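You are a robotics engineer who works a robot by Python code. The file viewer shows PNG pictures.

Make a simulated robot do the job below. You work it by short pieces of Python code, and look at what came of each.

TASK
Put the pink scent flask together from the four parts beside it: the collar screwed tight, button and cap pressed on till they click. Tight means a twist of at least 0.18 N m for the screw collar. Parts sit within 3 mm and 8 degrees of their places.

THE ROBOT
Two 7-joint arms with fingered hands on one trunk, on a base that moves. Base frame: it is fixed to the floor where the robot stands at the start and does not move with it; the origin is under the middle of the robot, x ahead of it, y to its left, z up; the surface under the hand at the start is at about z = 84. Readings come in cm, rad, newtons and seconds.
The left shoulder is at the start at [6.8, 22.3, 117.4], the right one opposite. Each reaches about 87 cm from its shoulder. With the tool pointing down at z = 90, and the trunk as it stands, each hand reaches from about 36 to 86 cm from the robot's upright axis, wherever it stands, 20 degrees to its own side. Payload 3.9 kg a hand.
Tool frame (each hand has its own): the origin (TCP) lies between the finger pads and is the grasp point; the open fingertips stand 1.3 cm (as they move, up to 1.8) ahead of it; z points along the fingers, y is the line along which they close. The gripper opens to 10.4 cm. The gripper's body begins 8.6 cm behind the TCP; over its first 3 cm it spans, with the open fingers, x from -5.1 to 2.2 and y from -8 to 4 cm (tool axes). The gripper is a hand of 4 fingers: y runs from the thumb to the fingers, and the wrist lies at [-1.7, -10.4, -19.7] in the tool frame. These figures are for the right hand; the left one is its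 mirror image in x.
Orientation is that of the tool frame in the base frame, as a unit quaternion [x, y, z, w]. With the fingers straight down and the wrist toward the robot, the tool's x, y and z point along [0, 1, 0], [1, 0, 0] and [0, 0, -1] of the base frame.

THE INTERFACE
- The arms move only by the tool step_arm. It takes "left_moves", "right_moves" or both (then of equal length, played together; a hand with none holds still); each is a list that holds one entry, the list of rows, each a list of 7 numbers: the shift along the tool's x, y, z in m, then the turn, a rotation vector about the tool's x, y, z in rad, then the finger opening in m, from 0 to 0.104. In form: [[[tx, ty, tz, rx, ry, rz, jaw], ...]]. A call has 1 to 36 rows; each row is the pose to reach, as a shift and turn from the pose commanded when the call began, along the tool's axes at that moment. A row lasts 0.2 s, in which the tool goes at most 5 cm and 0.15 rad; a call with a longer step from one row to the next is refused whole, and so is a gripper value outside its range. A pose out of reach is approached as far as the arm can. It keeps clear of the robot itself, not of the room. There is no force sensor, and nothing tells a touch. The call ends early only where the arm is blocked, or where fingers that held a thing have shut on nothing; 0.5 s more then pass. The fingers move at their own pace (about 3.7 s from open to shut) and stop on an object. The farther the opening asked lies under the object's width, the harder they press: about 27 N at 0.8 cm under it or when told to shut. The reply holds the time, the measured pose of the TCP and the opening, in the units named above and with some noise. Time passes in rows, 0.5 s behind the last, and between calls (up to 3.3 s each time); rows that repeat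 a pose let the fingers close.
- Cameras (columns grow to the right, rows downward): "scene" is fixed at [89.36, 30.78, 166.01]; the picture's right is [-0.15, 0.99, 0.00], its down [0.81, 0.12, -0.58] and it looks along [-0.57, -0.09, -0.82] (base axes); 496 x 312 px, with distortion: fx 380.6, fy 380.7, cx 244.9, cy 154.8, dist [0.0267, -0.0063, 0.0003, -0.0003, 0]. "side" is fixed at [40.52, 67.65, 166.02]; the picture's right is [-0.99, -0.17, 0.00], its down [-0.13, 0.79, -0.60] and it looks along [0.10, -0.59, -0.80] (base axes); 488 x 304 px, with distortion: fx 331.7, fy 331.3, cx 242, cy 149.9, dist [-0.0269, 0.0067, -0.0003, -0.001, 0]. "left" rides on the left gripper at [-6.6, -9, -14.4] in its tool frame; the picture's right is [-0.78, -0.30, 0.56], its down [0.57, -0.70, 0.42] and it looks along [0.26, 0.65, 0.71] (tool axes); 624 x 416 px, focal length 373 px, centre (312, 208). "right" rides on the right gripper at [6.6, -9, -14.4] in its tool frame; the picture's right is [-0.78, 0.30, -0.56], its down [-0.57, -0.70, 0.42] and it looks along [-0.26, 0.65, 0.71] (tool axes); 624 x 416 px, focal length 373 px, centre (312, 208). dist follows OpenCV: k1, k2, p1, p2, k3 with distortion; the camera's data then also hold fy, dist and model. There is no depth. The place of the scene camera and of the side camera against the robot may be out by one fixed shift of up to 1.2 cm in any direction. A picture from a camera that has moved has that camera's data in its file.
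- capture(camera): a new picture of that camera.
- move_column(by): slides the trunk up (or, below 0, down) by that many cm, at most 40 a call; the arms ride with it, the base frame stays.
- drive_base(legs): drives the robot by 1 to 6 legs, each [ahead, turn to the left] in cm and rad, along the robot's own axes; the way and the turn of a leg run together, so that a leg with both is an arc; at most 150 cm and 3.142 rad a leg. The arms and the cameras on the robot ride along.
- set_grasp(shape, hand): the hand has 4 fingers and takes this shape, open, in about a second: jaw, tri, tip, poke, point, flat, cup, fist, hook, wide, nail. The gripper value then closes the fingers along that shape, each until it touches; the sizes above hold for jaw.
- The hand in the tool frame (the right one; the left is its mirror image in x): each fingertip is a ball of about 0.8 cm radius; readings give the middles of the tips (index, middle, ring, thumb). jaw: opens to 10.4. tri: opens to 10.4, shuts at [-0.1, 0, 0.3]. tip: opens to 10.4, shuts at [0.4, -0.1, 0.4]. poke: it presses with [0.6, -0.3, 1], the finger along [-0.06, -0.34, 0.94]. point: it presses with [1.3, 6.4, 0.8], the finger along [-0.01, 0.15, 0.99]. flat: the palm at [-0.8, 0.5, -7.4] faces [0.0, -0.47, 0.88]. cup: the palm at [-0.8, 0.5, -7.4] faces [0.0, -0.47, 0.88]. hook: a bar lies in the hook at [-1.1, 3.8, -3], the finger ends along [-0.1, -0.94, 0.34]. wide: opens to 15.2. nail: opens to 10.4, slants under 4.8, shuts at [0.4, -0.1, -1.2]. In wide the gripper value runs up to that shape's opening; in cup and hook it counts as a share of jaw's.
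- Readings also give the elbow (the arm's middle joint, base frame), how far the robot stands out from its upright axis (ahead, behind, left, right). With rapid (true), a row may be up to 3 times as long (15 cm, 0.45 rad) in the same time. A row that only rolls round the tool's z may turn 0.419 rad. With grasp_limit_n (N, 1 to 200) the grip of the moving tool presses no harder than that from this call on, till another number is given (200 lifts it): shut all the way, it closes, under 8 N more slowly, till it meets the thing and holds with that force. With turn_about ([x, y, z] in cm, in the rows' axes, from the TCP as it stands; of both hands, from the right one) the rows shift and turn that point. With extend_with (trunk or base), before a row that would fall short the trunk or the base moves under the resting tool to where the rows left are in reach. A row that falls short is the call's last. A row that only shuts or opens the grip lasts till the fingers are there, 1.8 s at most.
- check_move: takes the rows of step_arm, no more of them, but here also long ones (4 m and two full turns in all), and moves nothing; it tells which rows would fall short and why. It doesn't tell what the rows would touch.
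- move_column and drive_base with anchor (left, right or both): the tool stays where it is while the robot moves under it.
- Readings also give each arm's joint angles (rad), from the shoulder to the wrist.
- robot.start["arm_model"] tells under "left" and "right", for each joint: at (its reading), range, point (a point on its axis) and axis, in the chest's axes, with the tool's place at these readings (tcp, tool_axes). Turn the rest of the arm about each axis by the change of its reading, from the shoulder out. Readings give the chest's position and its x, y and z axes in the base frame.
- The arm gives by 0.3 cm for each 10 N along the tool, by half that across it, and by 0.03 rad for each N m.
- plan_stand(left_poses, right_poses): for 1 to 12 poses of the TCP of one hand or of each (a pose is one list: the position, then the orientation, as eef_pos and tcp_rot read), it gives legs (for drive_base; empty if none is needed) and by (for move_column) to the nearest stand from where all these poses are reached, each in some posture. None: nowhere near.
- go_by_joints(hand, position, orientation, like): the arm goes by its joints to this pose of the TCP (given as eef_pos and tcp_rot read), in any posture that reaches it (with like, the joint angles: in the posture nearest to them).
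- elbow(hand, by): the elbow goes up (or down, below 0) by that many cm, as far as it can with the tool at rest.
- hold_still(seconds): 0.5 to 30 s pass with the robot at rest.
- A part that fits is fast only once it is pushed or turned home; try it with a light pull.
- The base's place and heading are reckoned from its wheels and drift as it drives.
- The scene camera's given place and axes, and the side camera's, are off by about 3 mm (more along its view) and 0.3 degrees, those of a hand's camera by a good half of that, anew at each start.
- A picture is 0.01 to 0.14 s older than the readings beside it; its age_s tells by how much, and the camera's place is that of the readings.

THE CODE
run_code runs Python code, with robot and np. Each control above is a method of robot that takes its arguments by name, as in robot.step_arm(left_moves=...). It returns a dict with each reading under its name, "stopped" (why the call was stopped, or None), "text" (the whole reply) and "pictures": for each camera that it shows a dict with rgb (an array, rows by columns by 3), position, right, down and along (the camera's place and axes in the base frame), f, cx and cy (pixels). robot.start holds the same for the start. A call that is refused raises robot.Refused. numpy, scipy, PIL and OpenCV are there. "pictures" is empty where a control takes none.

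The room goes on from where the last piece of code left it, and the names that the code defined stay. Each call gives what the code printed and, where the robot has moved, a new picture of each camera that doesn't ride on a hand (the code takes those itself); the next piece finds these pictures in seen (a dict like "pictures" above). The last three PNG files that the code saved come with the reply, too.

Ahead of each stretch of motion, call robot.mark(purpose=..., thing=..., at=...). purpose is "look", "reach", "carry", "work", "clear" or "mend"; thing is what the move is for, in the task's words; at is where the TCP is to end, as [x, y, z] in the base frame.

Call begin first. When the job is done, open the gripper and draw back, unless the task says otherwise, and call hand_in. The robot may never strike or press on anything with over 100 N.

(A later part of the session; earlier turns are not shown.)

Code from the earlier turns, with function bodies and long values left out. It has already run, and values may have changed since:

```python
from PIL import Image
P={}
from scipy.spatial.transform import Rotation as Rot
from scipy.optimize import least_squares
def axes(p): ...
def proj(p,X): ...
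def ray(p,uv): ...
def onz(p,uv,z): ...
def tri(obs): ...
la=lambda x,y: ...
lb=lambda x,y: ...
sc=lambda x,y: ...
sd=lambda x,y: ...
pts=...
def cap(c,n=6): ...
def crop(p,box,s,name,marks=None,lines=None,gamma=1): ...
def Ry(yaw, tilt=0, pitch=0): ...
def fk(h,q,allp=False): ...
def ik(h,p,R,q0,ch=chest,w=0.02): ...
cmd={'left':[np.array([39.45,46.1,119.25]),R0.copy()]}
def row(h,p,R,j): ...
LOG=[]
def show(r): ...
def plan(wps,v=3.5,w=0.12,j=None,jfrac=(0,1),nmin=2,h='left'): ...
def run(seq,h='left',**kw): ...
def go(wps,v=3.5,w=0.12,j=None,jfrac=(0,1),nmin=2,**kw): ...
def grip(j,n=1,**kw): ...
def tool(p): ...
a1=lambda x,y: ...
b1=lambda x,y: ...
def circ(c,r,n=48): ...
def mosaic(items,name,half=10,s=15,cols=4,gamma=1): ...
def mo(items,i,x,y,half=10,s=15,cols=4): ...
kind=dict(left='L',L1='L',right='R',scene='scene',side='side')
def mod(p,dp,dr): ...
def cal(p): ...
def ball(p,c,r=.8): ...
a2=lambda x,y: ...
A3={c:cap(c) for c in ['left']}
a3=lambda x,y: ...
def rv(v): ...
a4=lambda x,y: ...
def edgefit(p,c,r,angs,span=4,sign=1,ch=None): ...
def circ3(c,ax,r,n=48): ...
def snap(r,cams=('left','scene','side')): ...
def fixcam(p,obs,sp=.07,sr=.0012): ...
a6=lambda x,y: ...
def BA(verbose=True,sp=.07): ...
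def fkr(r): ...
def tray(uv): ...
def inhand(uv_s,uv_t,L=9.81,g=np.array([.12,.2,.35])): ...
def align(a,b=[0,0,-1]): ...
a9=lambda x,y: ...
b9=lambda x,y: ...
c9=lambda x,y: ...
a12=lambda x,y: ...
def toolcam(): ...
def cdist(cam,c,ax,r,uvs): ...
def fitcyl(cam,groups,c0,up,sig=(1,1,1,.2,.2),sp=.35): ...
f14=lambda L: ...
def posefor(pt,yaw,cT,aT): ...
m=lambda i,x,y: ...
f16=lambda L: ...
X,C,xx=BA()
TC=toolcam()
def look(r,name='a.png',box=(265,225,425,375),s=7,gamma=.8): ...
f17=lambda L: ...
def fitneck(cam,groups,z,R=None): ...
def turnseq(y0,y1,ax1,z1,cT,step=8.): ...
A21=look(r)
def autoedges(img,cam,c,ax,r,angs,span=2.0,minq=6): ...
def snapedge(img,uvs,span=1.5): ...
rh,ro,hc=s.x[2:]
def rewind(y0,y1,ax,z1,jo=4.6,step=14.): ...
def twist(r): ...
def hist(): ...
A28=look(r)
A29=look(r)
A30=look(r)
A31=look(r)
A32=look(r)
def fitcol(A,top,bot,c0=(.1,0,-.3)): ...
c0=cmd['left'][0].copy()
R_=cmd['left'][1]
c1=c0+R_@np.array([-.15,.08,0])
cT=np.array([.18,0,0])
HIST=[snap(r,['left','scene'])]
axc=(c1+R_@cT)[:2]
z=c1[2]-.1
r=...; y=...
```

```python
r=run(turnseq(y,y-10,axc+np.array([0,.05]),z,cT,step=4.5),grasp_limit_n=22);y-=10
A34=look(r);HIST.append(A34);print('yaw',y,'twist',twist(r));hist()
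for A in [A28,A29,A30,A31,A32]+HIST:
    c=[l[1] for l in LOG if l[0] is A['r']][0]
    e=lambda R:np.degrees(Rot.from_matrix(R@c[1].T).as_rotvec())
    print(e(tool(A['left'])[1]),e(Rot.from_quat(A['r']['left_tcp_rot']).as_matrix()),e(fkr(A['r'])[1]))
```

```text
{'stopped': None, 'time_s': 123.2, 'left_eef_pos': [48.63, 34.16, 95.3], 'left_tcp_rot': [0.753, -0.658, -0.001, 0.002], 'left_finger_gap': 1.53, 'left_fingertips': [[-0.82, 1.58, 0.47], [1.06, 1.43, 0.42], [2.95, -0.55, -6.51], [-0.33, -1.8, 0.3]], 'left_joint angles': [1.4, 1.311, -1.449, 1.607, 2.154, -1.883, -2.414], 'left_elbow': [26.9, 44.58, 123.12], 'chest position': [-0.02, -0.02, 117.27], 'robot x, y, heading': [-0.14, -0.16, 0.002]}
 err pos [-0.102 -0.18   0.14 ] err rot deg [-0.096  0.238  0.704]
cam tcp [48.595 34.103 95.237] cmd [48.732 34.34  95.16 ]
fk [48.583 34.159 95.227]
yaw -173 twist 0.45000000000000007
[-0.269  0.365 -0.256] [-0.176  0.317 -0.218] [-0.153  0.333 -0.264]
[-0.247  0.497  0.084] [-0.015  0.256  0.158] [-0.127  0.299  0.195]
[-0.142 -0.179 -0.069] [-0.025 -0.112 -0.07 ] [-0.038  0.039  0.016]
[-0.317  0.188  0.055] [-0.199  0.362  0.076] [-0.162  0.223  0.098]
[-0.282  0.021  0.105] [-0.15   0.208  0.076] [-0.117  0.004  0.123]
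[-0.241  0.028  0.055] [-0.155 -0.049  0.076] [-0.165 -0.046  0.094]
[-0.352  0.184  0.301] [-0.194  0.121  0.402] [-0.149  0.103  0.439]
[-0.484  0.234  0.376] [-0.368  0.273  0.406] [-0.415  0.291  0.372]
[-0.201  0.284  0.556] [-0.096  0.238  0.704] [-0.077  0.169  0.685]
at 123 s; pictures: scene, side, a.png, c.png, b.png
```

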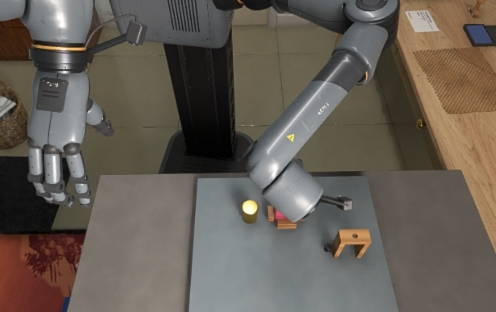

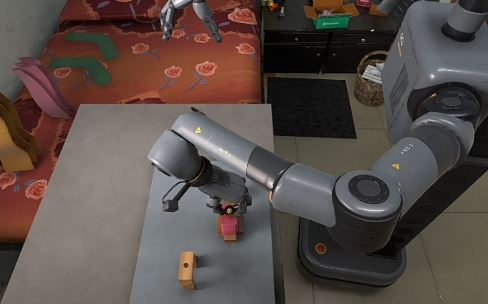

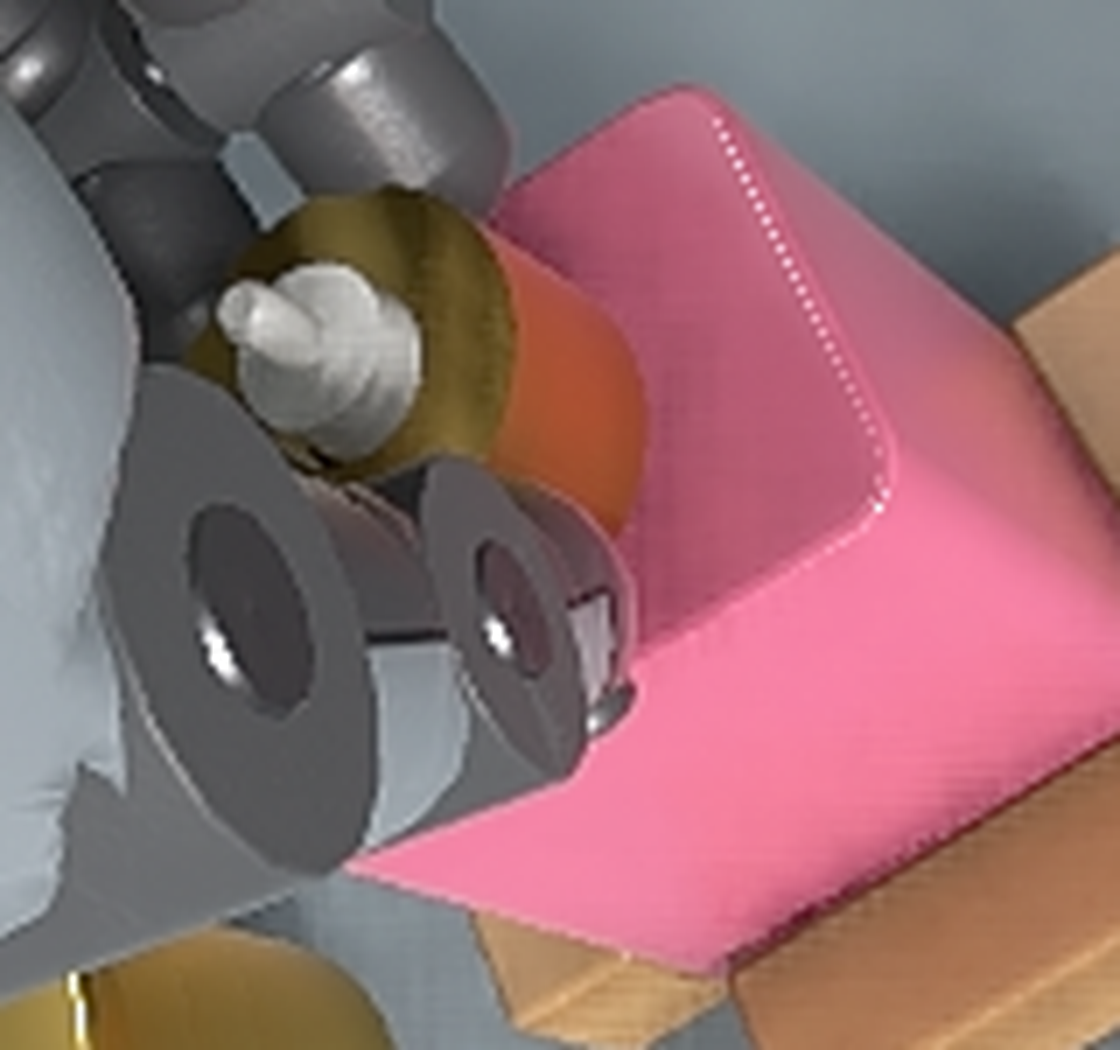

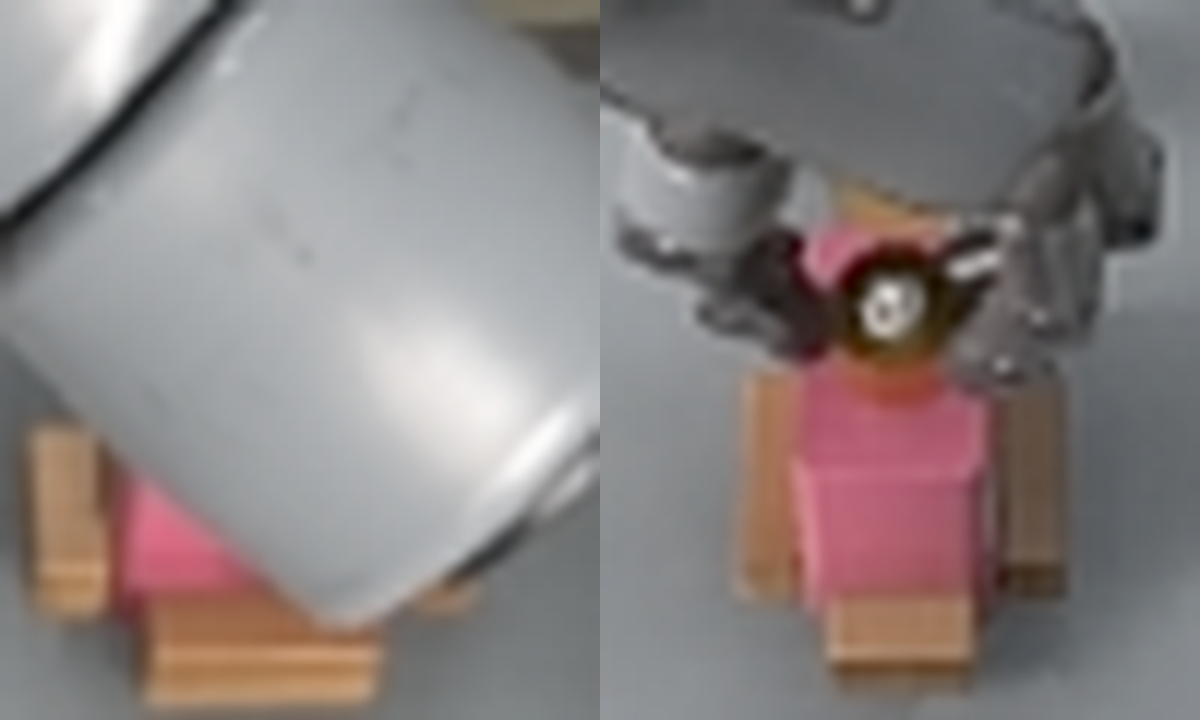

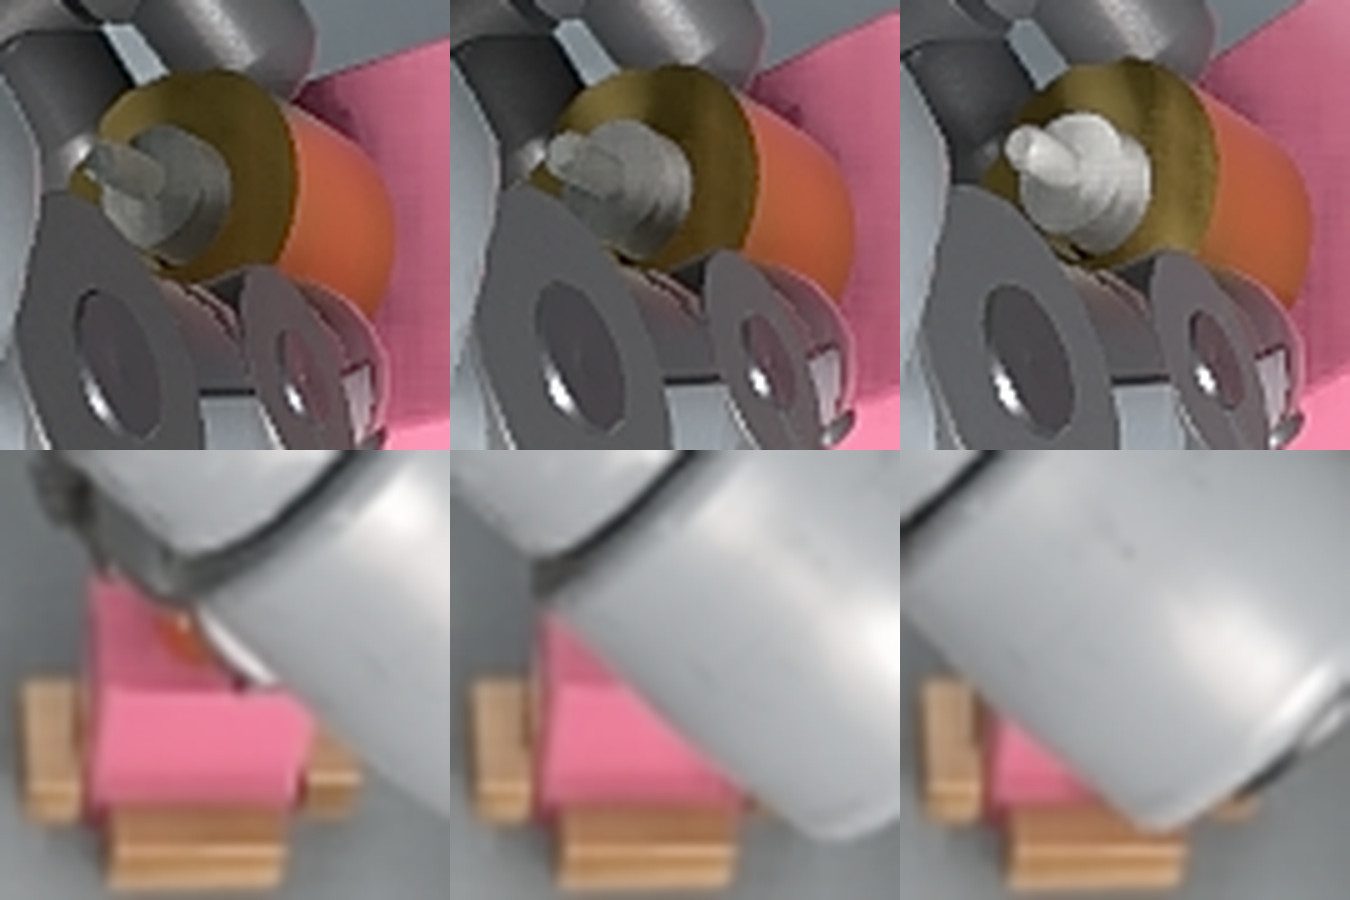

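```python
c0=cmd['left'][0].copy();R_=cmd['left'][1]
robot.mark(purpose='clear',thing='collar',at=[float(v) for v in c0+[0,0,3.5]])
r=run([(c0,R_,3.6)]);print('fk rot',np.degrees(Rot.from_matrix(fkr(r)[1]@R_.T).as_rotvec()))
A35=snap(r,['left'])
Rb=Ry(-167.4,-9);gb=np.array([-.15,.05,.33]);off=np.array([-.12,.03,0])
B=X['button']
pb=np.array([B[0],B[1],0])-Rb@gb-off;pb[2]=87.25;print(pb)
nrm=np.array([.167,-.986,0])
seq=plan([(c0+[0,0,3.3],R_,2),([52.2,37.5,99.2],Ry(-171,-4)),(pb+nrm*2+[0,0,7.5],Rb),(pb+nrm*.6+[0,0,2.0],Rb,2)],j=2.3,jfrac=(.3,.7))
print(robot.check_move(left_moves=[[[float(x) for x in row('left',*s)] for s in seq+[(pb,Rb,2.3)]]])['text'])
```

```text
{'stopped': None, 'time_s': 124.7, 'left_eef_pos': [48.52, 34.24, 95.25], 'left_tcp_rot': [0.75, -0.662, -0.002, 0.0], 'left_finger_gap': 3.66, 'left_fingertips': [[-1.02, 2.57, 0.31], [1.11, 2.59, 0.34], [3.02, -0.62, -5.35], [0.07, -2.76, 0.28]], 'left_joint angles': [1.4, 1.312, -1.45, 1.616, 2.147, -1.883, -2.417], 'left_elbow': [26.9, 44.58, 123.12], 'chest position': [-0.03, 0.02, 117.27], 'robot x, y, heading': [-0.14, -0.16, 0.002]}
 err pos [-0.212 -0.1    0.09 ] err rot deg [0.152 0.172 0.132]
fk rot [0.134 0.088 0.066]
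cam tcp [48.582 34.204 95.147] cmd [48.732 34.34  95.16 ]
[55.74  43.619 87.25 ]
every row is in reach
left fingertips at the last pose, as now bent (base frame): [[52.9, 44.0, 87.0], [53.3, 42.0, 86.7], [57.2, 40.0, 92.1], [58.3, 44.2, 87.0]]
at 125 s; pictures: scene, side
```

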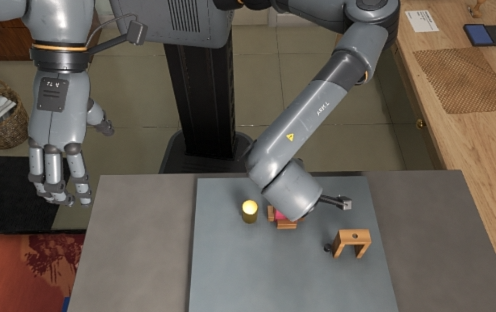

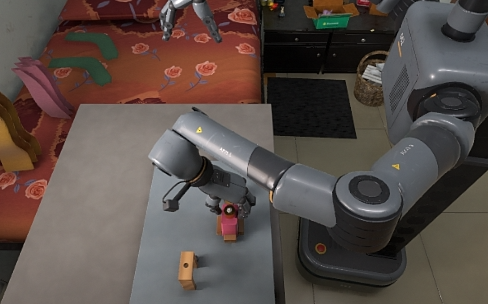

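```python
robot.mark(purpose='reach',thing='button',at=[float(v) for v in pb])
r=run(seq)
A36=snap(r);p=A36['left'];pc=cal(p);print(fkr(r)[0])
crop(p,(0,0,624,416),2,'a.png',marks=proj(pc,[X[k] for k in ['button','s1','s2','s3','s4','legout','foot','foot2']]))
crop(A36['side'],(150,200,260,300),9,'b.png',gamma=.7)
crop(A36['scene'],(270,190,390,290),9,'c.png',gamma=.7)
```

```text
{'stopped': None, 'time_s': 127.0, 'left_eef_pos': [55.65, 43.13, 89.48], 'left_tcp_rot': [0.779, -0.622, -0.059, -0.049], 'left_finger_gap': 2.37, 'left_fingertips': [[-0.79, 1.9, 0.37], [1.11, 1.86, 0.41], [3.02, -0.62, -5.35], [0.09, -1.96, 0.21]], 'left_joint angles': [1.36, 0.96, -1.599, 0.922, 1.969, -1.923, -2.676], 'left_elbow': [33.07, 38.11, 118.55], 'chest position': [0.01, -0.01, 117.45], 'robot x, y, heading': [-0.14, -0.16, 0.002]}
 err pos [-0.191  0.103  0.23 ] err rot deg [-0.161 -0.209  0.175]
cam tcp [55.688 43.023 89.458] cmd [55.841 43.027 89.25 ]
[55.624 43.003 89.421]
at 127 s; pictures: scene, side, a.png, b.png, c.png
```

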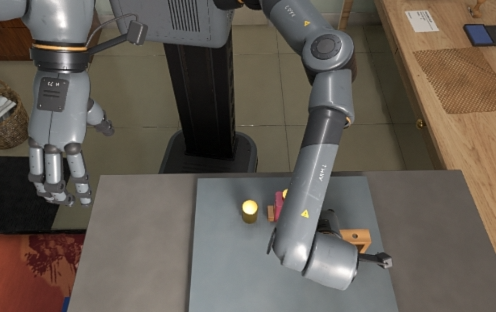

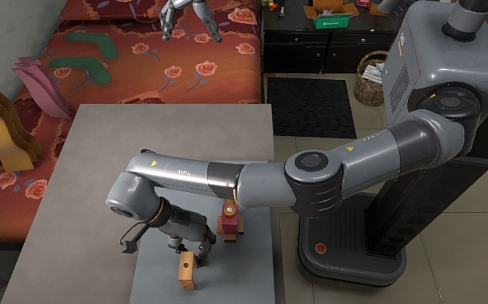

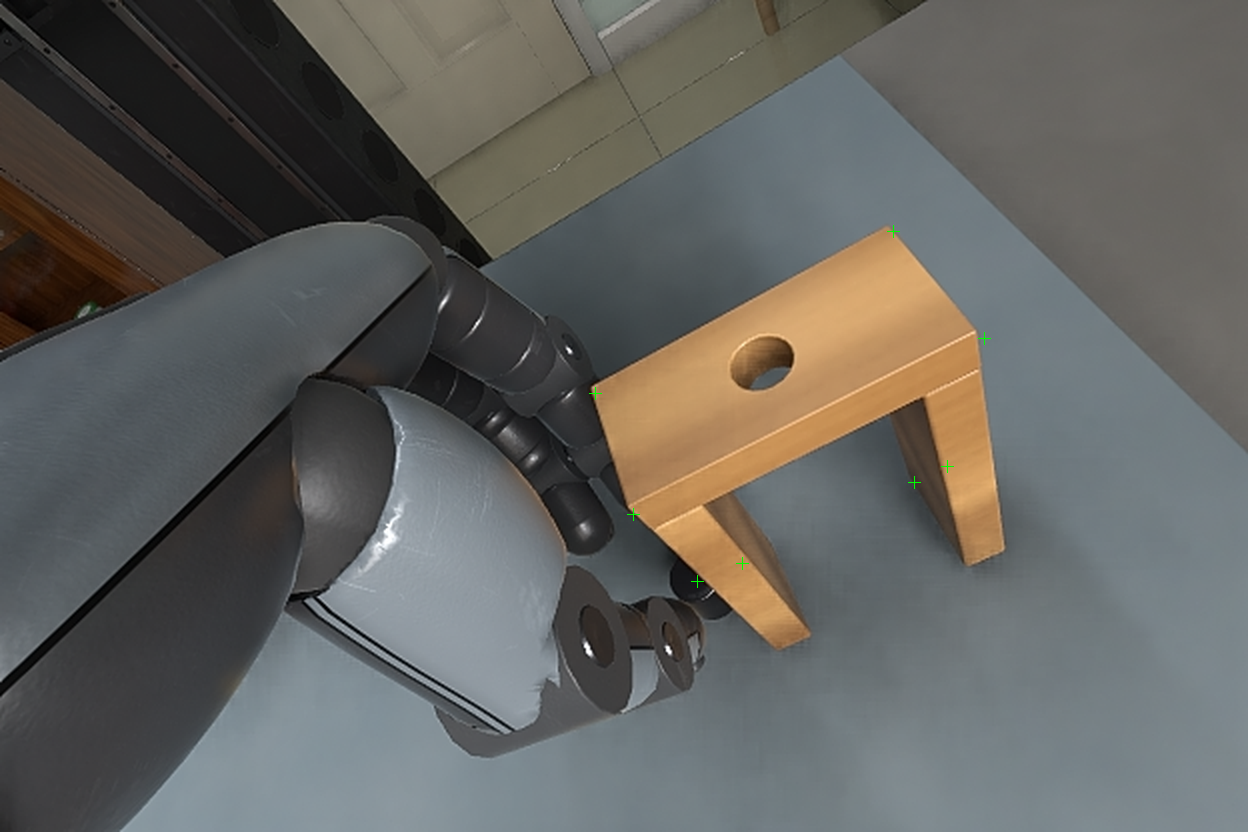

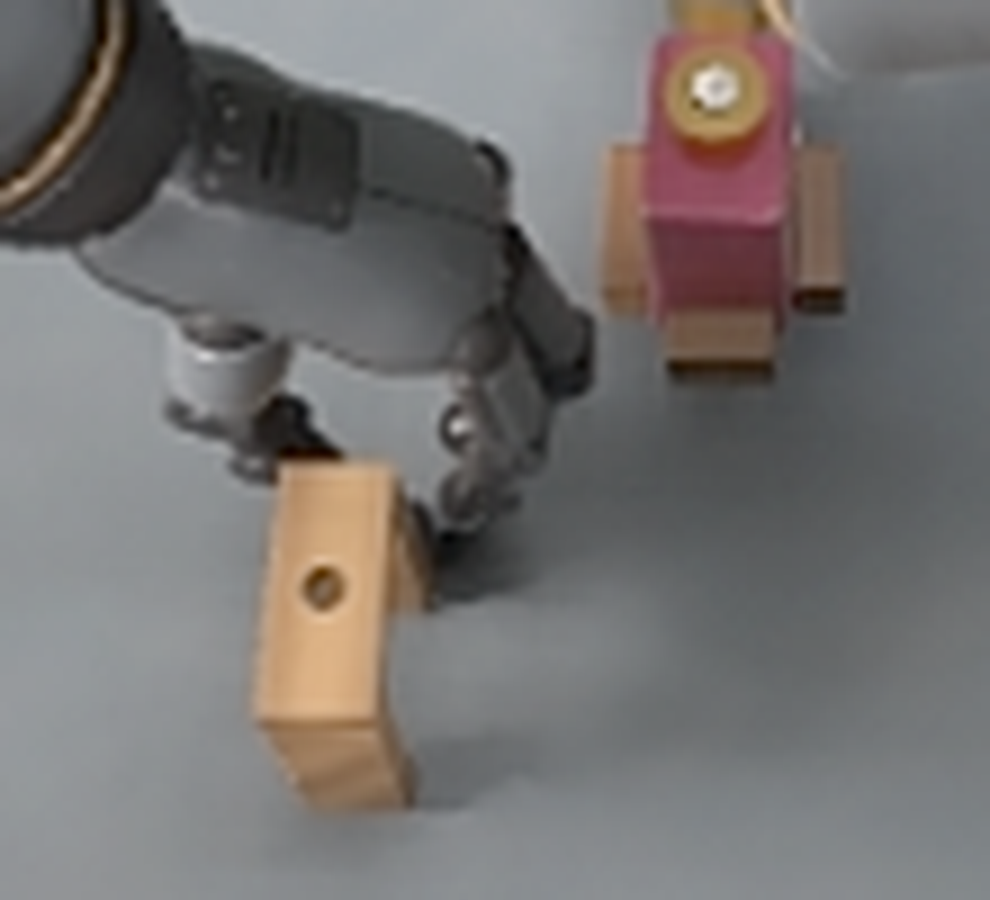

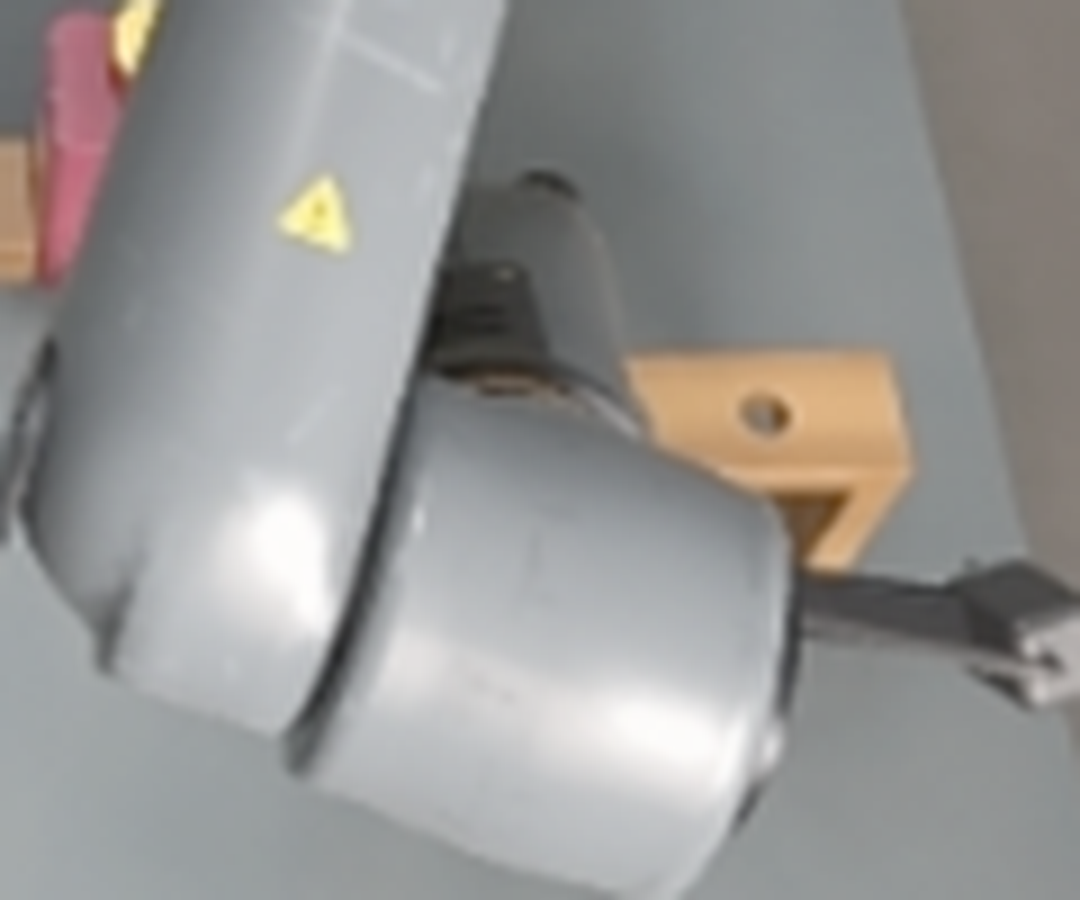

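```python
p=A36['left']
items=[(p,(314.5,253.5)),(p,(296,192.5)),(p,(444.5,113)),(p,(487.5,165.5))]
mosaic(items,'a.png')
crop(p,(325,270,375,320),18,'b.png',gamma=.5)
u,v=np.round(pts['button']['L3']).astype(int)
crop(A3['left'],(u-20,v-20,u+30,v+30),18,'c.png',gamma=.5,lines=[proj(C['L3'],circ(B+[0,0,h],.68)) for h in (0,-1.42)])
```

```text
at 127 s; pictures: a.png, b.png, c.png
```

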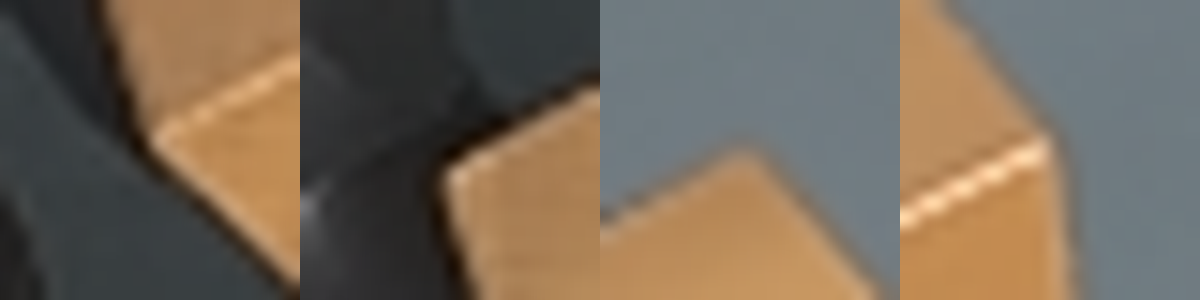

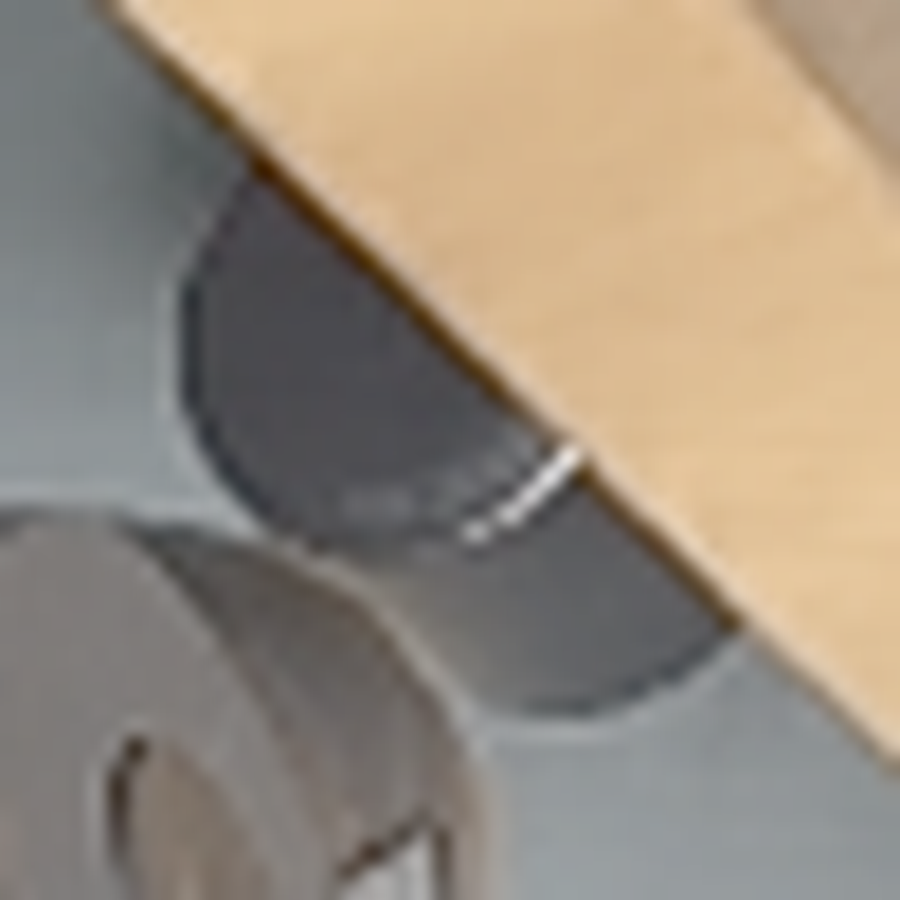

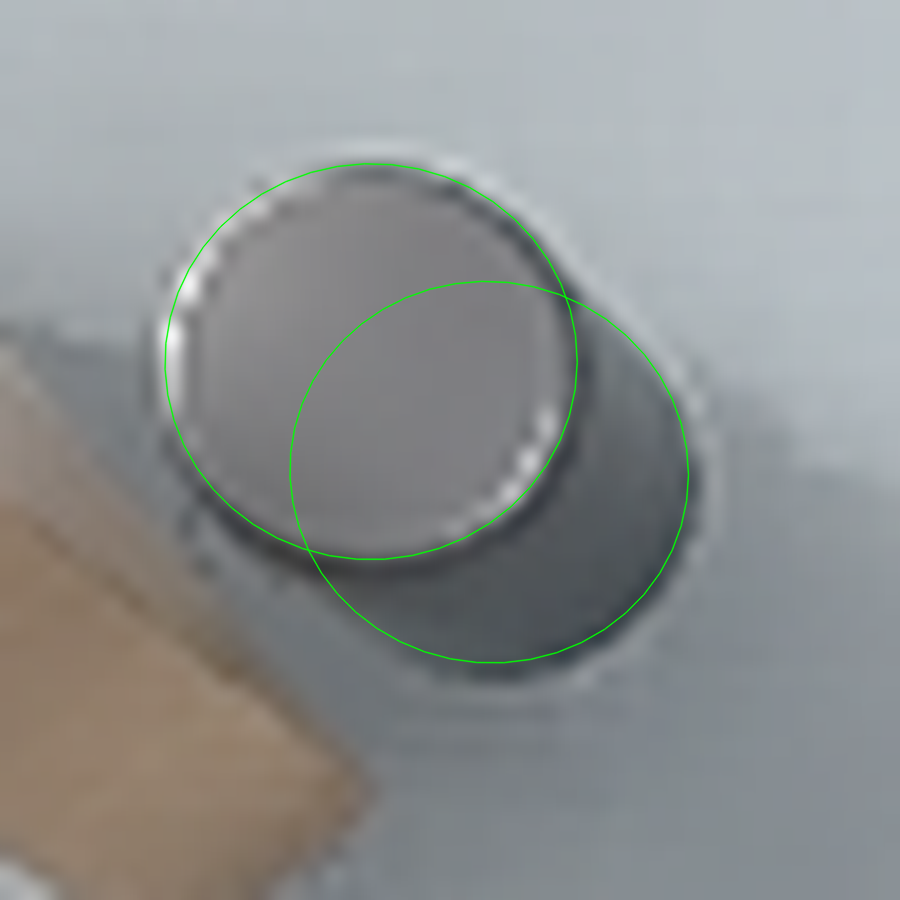

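```python
m=lambda i,x,y:mo(items,i,x,y)
P['L36']=A36['left'];kind['L36']='L'
for k,uv in dict(s1=m(0,143,143),s2=m(1,440,172),s3=m(2,748,142),s4=m(3,1055,140)).items(): pts[k]['L36']=uv
P['L21']=A21['left'];kind['L21']='L'
pts['bNR']['L21']=np.array([1124/2,80/2]);pts['cap']['L21']=np.array([756/2,363/2])
X,C,xx=BA();TC=toolcam()
e3=lambda L:[np.array([u-20+x/18,v-20+y/18]) for x,y in L];e36=lambda L:[np.array([325+x/18,270+y/18]) for x,y in L]
t3=snapedge(A3['left']['rgb'],e3([(290,178),(370,163),(450,178),(520,220)]));b3=snapedge(A3['left']['rgb'],e3([(670,375),(700,450),(695,540),(650,625),(570,675),(490,685),(420,668)]))
t36=snapedge(p['rgb'],e36([(235,180),(195,245),(178,320),(185,410),(225,490),(285,540)]));b36=snapedge(p['rgb'],e36([(490,705),(560,722),(640,705),(720,650)]))
zz=np.array([0,0,1.]);zb=X['legout'][2]
def f(x):
    b=np.r_[x[:2],zb];t_=b+zz*x[3]
    return np.r_[cdist(C['L3'],t_,zz,x[2],t3),cdist(C['L3'],b,zz,x[2],b3),cdist(C['L36'],t_,zz,x[2],t36),cdist(C['L36'],b,zz,x[2],b36)]
s=least_squares(f,[55.5,43.8,.7,1.45]);print(s.x,np.std(s.fun));Bx=s.x
t,R=tool(mod(C['L36'],-xx[:3],-xx[3:6]));print('tcp',t,t-cmd['left'][0])
```

```text
cost 56.96710288529736 L [-0.014  0.052  0.141] [-0.087  0.199 -0.024] sd [0.077 0.07  0.105] shift [-0.175  0.112  0.123]
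collar [61.594 40.401 87.778] [0.047 0.042 0.146] 0.27
cap [50.234 25.977 90.665] [0.065 0.062 0.161] 0.6
neck [48.689 34.128 94.994] [0.049 0.044 0.14 ] 0.26
button [55.474 43.839 87.376] [0.042 0.042 0.147] 0.52
flange [55.506 47.915 94.948] [0.05  0.047 0.153] 0.17
s1 [57.374 45.204 94.673] [0.037 0.039 0.134] 0.34
s2 [54.64  44.751 94.668] [0.037 0.038 0.134] 0.61
s3 [53.673 50.607 94.676] [0.04  0.045 0.135] 0.67
s4 [56.407 51.065 94.683] [0.041 0.046 0.135] 0.37
tube [55.562 47.889 86.861] [0.055 0.053 0.181] 0.49
foot [53.706 50.564 85.945] [0.048 0.054 0.153] 0.32
legout [54.691 44.757 85.965] [0.045 0.044 0.153] 0.39
foot2 [53.87  49.678 85.96 ] [0.046 0.052 0.153] 0.52
bFL [67.331 58.365 85.946] [0.072 0.079 0.153] 0.2
bFR [74.224 17.245 85.95 ] [0.102 0.087 0.154] 0.18
bNR [41.827 11.862 85.954] [0.08  0.108 0.153] 0.11
tFR [108.181  -2.251  84.326] [0.272 0.193 0.264] 0.06
tNR [ 43.414 -13.066  84.325] [0.144 0.234 0.263] 0.05
tip9 [48.609 33.955 96.563] [0.053 0.049 0.146] 0.25
lab1 [47.115 31.936 92.167] [0.058 0.046 0.162] 0.19
lab2 [46.483 35.676 92.198] [0.053 0.051 0.157] 0.54
lab3 [47.092 31.943 89.252] [0.063 0.048 0.181] 0.43
lab4 [46.481 35.695 89.229] [0.054 0.051 0.166] 0.39
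col16 [ 48.857  34.187 100.431] [0.065 0.09  0.168] 0.09
fl2 [48.792 34.123 95.178] [0.046 0.046 0.137] 0.37
[55.44  43.861  0.711  1.374] 0.22765652245406312
tcp [55.704 43.084 89.381] [-0.136  0.057  0.131]
at 127 s; pictures: none, as the robot has not moved
```

```python
B=np.array([55.45,43.85,87.36]);off=np.array([-.14,.05,.06])
pb=np.array([B[0],B[1],0])-Rb@gb-off;pb[2]=87.2;print(pb)
r=go([(pb+[0,0,.8],Rb,1),(pb,Rb,.6)])
A37=snap(r);p=A37['left'];pc=cal(p);print(fkr(r)[0])
crop(p,(250,60,560,340),4,'a.png',gamma=.7)
items=[(p,proj(pc,X[k])[0]) for k in ['s1','s2','s3','s4']];mosaic(items,'c.png')
crop(A37['side'],(165,230,225,295),14,'b.png',gamma=.6)
```

```text
[55.682 43.616 87.2  ]
{'stopped': None, 'time_s': 128.2, 'left_eef_pos': [55.54, 43.59, 87.29], 'left_tcp_rot': [0.779, -0.622, -0.059, -0.049], 'left_finger_gap': 2.4, 'left_fingertips': [[-0.79, 1.9, 0.37], [1.11, 1.86, 0.41], [3.02, -0.62, -5.35], [0.09, -1.96, 0.21]], 'left_joint angles': [1.321, 0.929, -1.593, 0.869, 1.946, -1.897, -2.709], 'left_elbow': [33.38, 37.56, 116.95], 'chest position': [0.03, -0.01, 117.45], 'robot x, y, heading': [-0.14, -0.16, 0.002]}
 err pos [-0.142 -0.026  0.09 ] err rot deg [-0.161 -0.209  0.175]
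cam tcp [55.566 43.701 87.349] cmd [55.682 43.616 87.2  ]
[55.595 43.629 87.336]
at 128 s; pictures: scene, side, a.png, c.png, b.png
```

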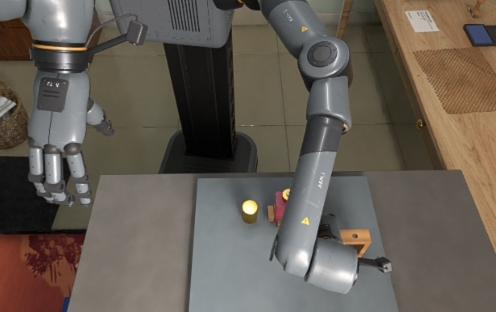

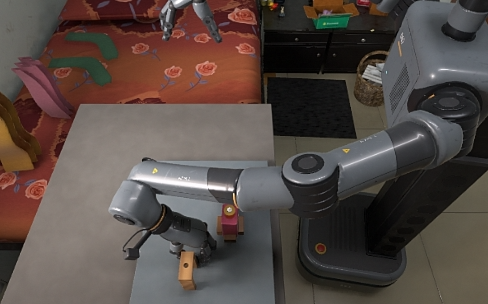

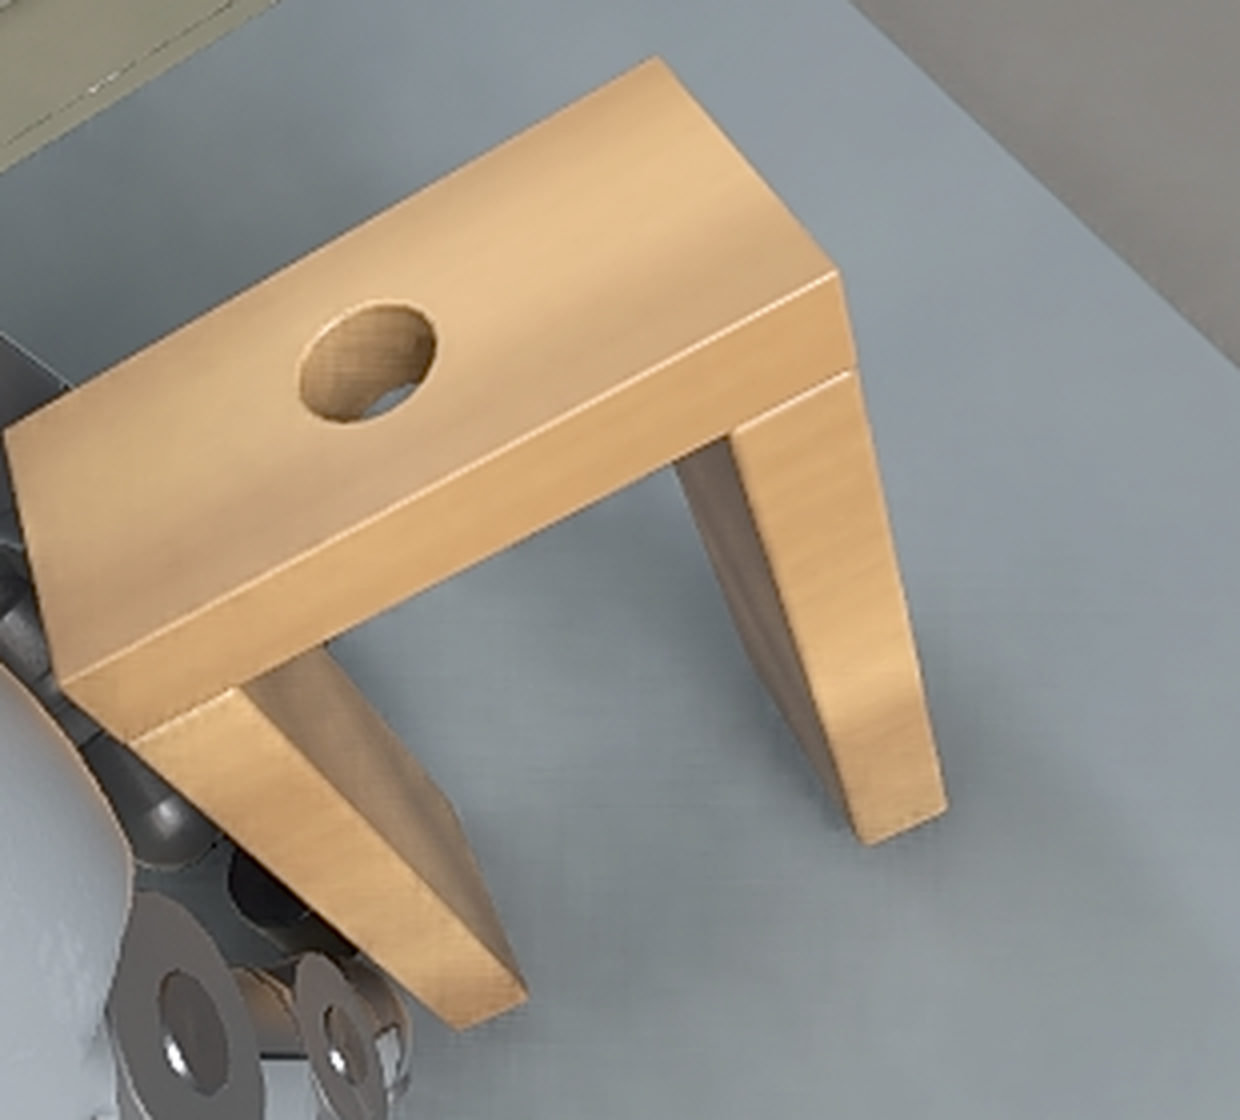

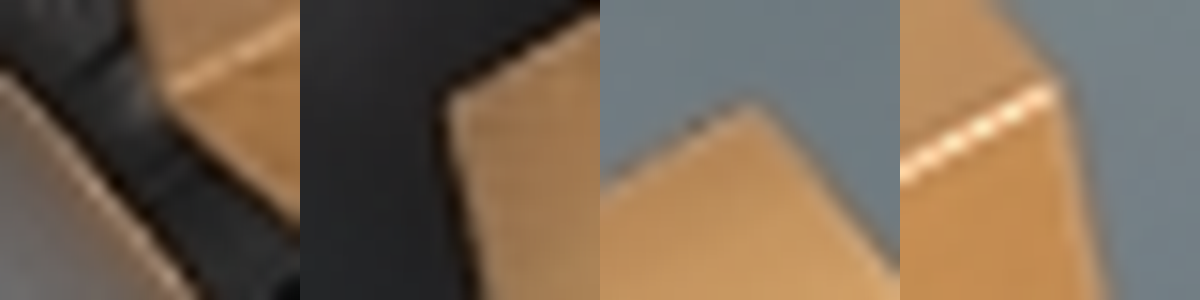

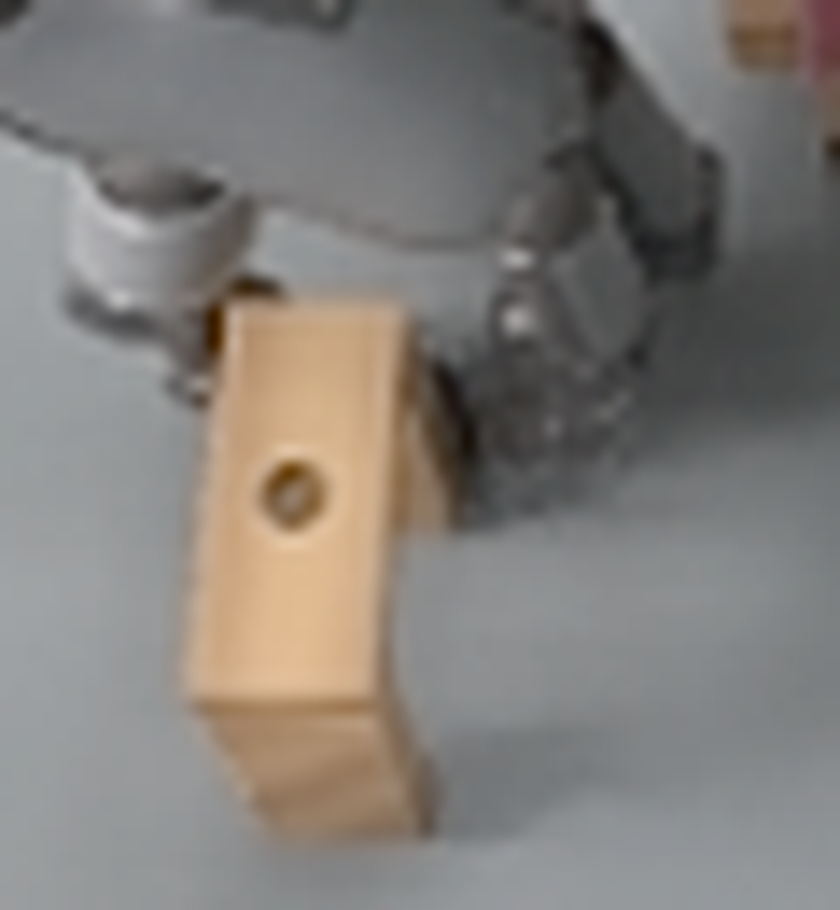

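```python
m=lambda i,x,y:mo(items,i,x,y)
pc=fixcam(A37['left'],[(X[k],uv) for k,uv in dict(s1=m(0,158,100),s2=m(1,441,96),s3=m(2,755,98),s4=m(3,1062,86)).items()])
def unc(pc): return tool(mod(pc,-xx[:3],-xx[3:6]))
t,R=unc(pc);print(t);print('button at tips height',R.T@(np.r_[B[:2],87.0]-t))
tips=np.array(r['left_fingertips'])@R.T+t;print(tips,'to face',(np.array([54.67,44.755,0])-tips)@(-nrm))
```

```text
fix [ 0.041 -0.042 -0.077] [ 0.038 -0.011  0.006] cost 2.6
[55.619 43.659 87.266]
button at tips height [-0.18   0.123  0.296]
[[53.582 44.058 87.016]
 [54.033 42.241 86.687]
 [57.048 40.088 92.096]
 [57.544 44.035 87.049]] to face [0.505 2.372 4.999 1.19 ]
at 128 s; pictures: none, as the robot has not moved
```

```python
r=grip(0.,n=2,grasp_limit_n=5)
A38=snap(r,['left']);p=A38['left']
Image.fromarray(np.hstack([crop(A['left'],(275,240,365,330),7,None,gamma=.45) for A in (A37,A38)])).save('a.png')
```

```text
{'stopped': None, 'time_s': 129.8, 'left_eef_pos': [55.53, 43.54, 87.28], 'left_tcp_rot': [0.779, -0.622, -0.059, -0.049], 'left_finger_gap': 0.57, 'left_fingertips': [[-0.79, 1.23, 0.52], [1.08, 0.73, 0.42], [2.92, -0.7, -5.82], [0.06, -1.36, 0.32]], 'left_joint angles': [1.321, 0.929, -1.593, 0.871, 1.946, -1.897, -2.707], 'left_elbow': [33.27, 37.56, 117.24], 'chest position': [0.03, -0.03, 117.45], 'robot x, y, heading': [-0.14, -0.16, 0.002]}
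 err pos [-0.152 -0.076  0.08 ] err rot deg [-0.161 -0.209  0.175]
cam tcp [55.55  43.652 87.337] cmd [55.682 43.616 87.2  ]
at 130 s; pictures: scene, side, a.png
```

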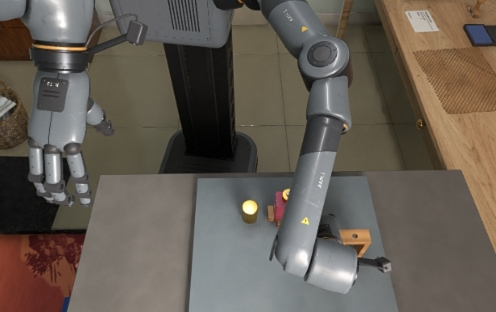

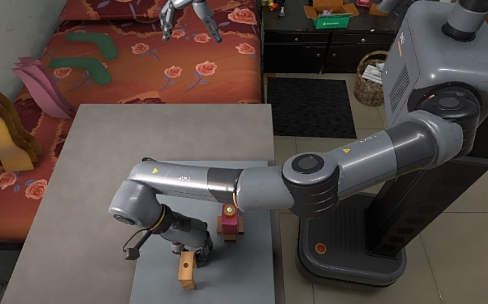

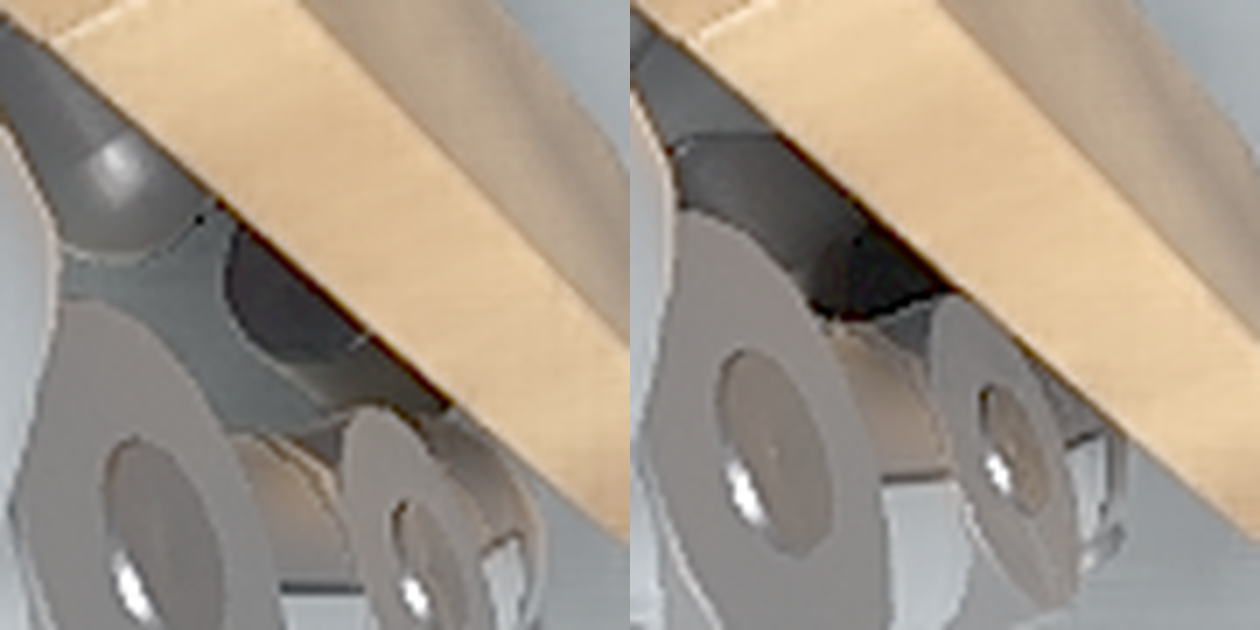

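```python
robot.mark(purpose='carry',thing='button',at=[48.9,34,97.6])
c0=cmd['left'][0].copy()
r=go([(c0+nrm*.3+[0,0,.7],Rb,.8),(c0+nrm*2.2+[0,0,2.2],Rb,1.5)])
A39=snap(r);p=A39['left']
crop(p,(285,245,355,315),14,'a.png',gamma=.45)
crop(A39['side'],(165,220,225,285),14,'b.png',gamma=.6)
```

```text
{'stopped': None, 'time_s': 131.0, 'left_eef_pos': [55.77, 41.42, 89.29], 'left_tcp_rot': [0.779, -0.622, -0.059, -0.049], 'left_finger_gap': 0.49, 'left_fingertips': [[-0.79, 1.23, 0.52], [1.08, 0.73, 0.42], [2.96, -0.59, -6.13], [0.06, -1.36, 0.32]], 'left_joint angles': [1.381, 0.948, -1.623, 0.944, 2.0, -1.909, -2.641], 'left_elbow': [33.38, 37.72, 119.0], 'chest position': [0.03, -0.02, 117.41], 'robot x, y, heading': [-0.14, -0.16, 0.002]}
 err pos [-0.28  -0.027 -0.11 ] err rot deg [-0.161 -0.209  0.175]
cam tcp [55.979 41.475 89.401] cmd [56.05  41.447 89.4  ]
at 131 s; pictures: scene, side, a.png, b.png
```

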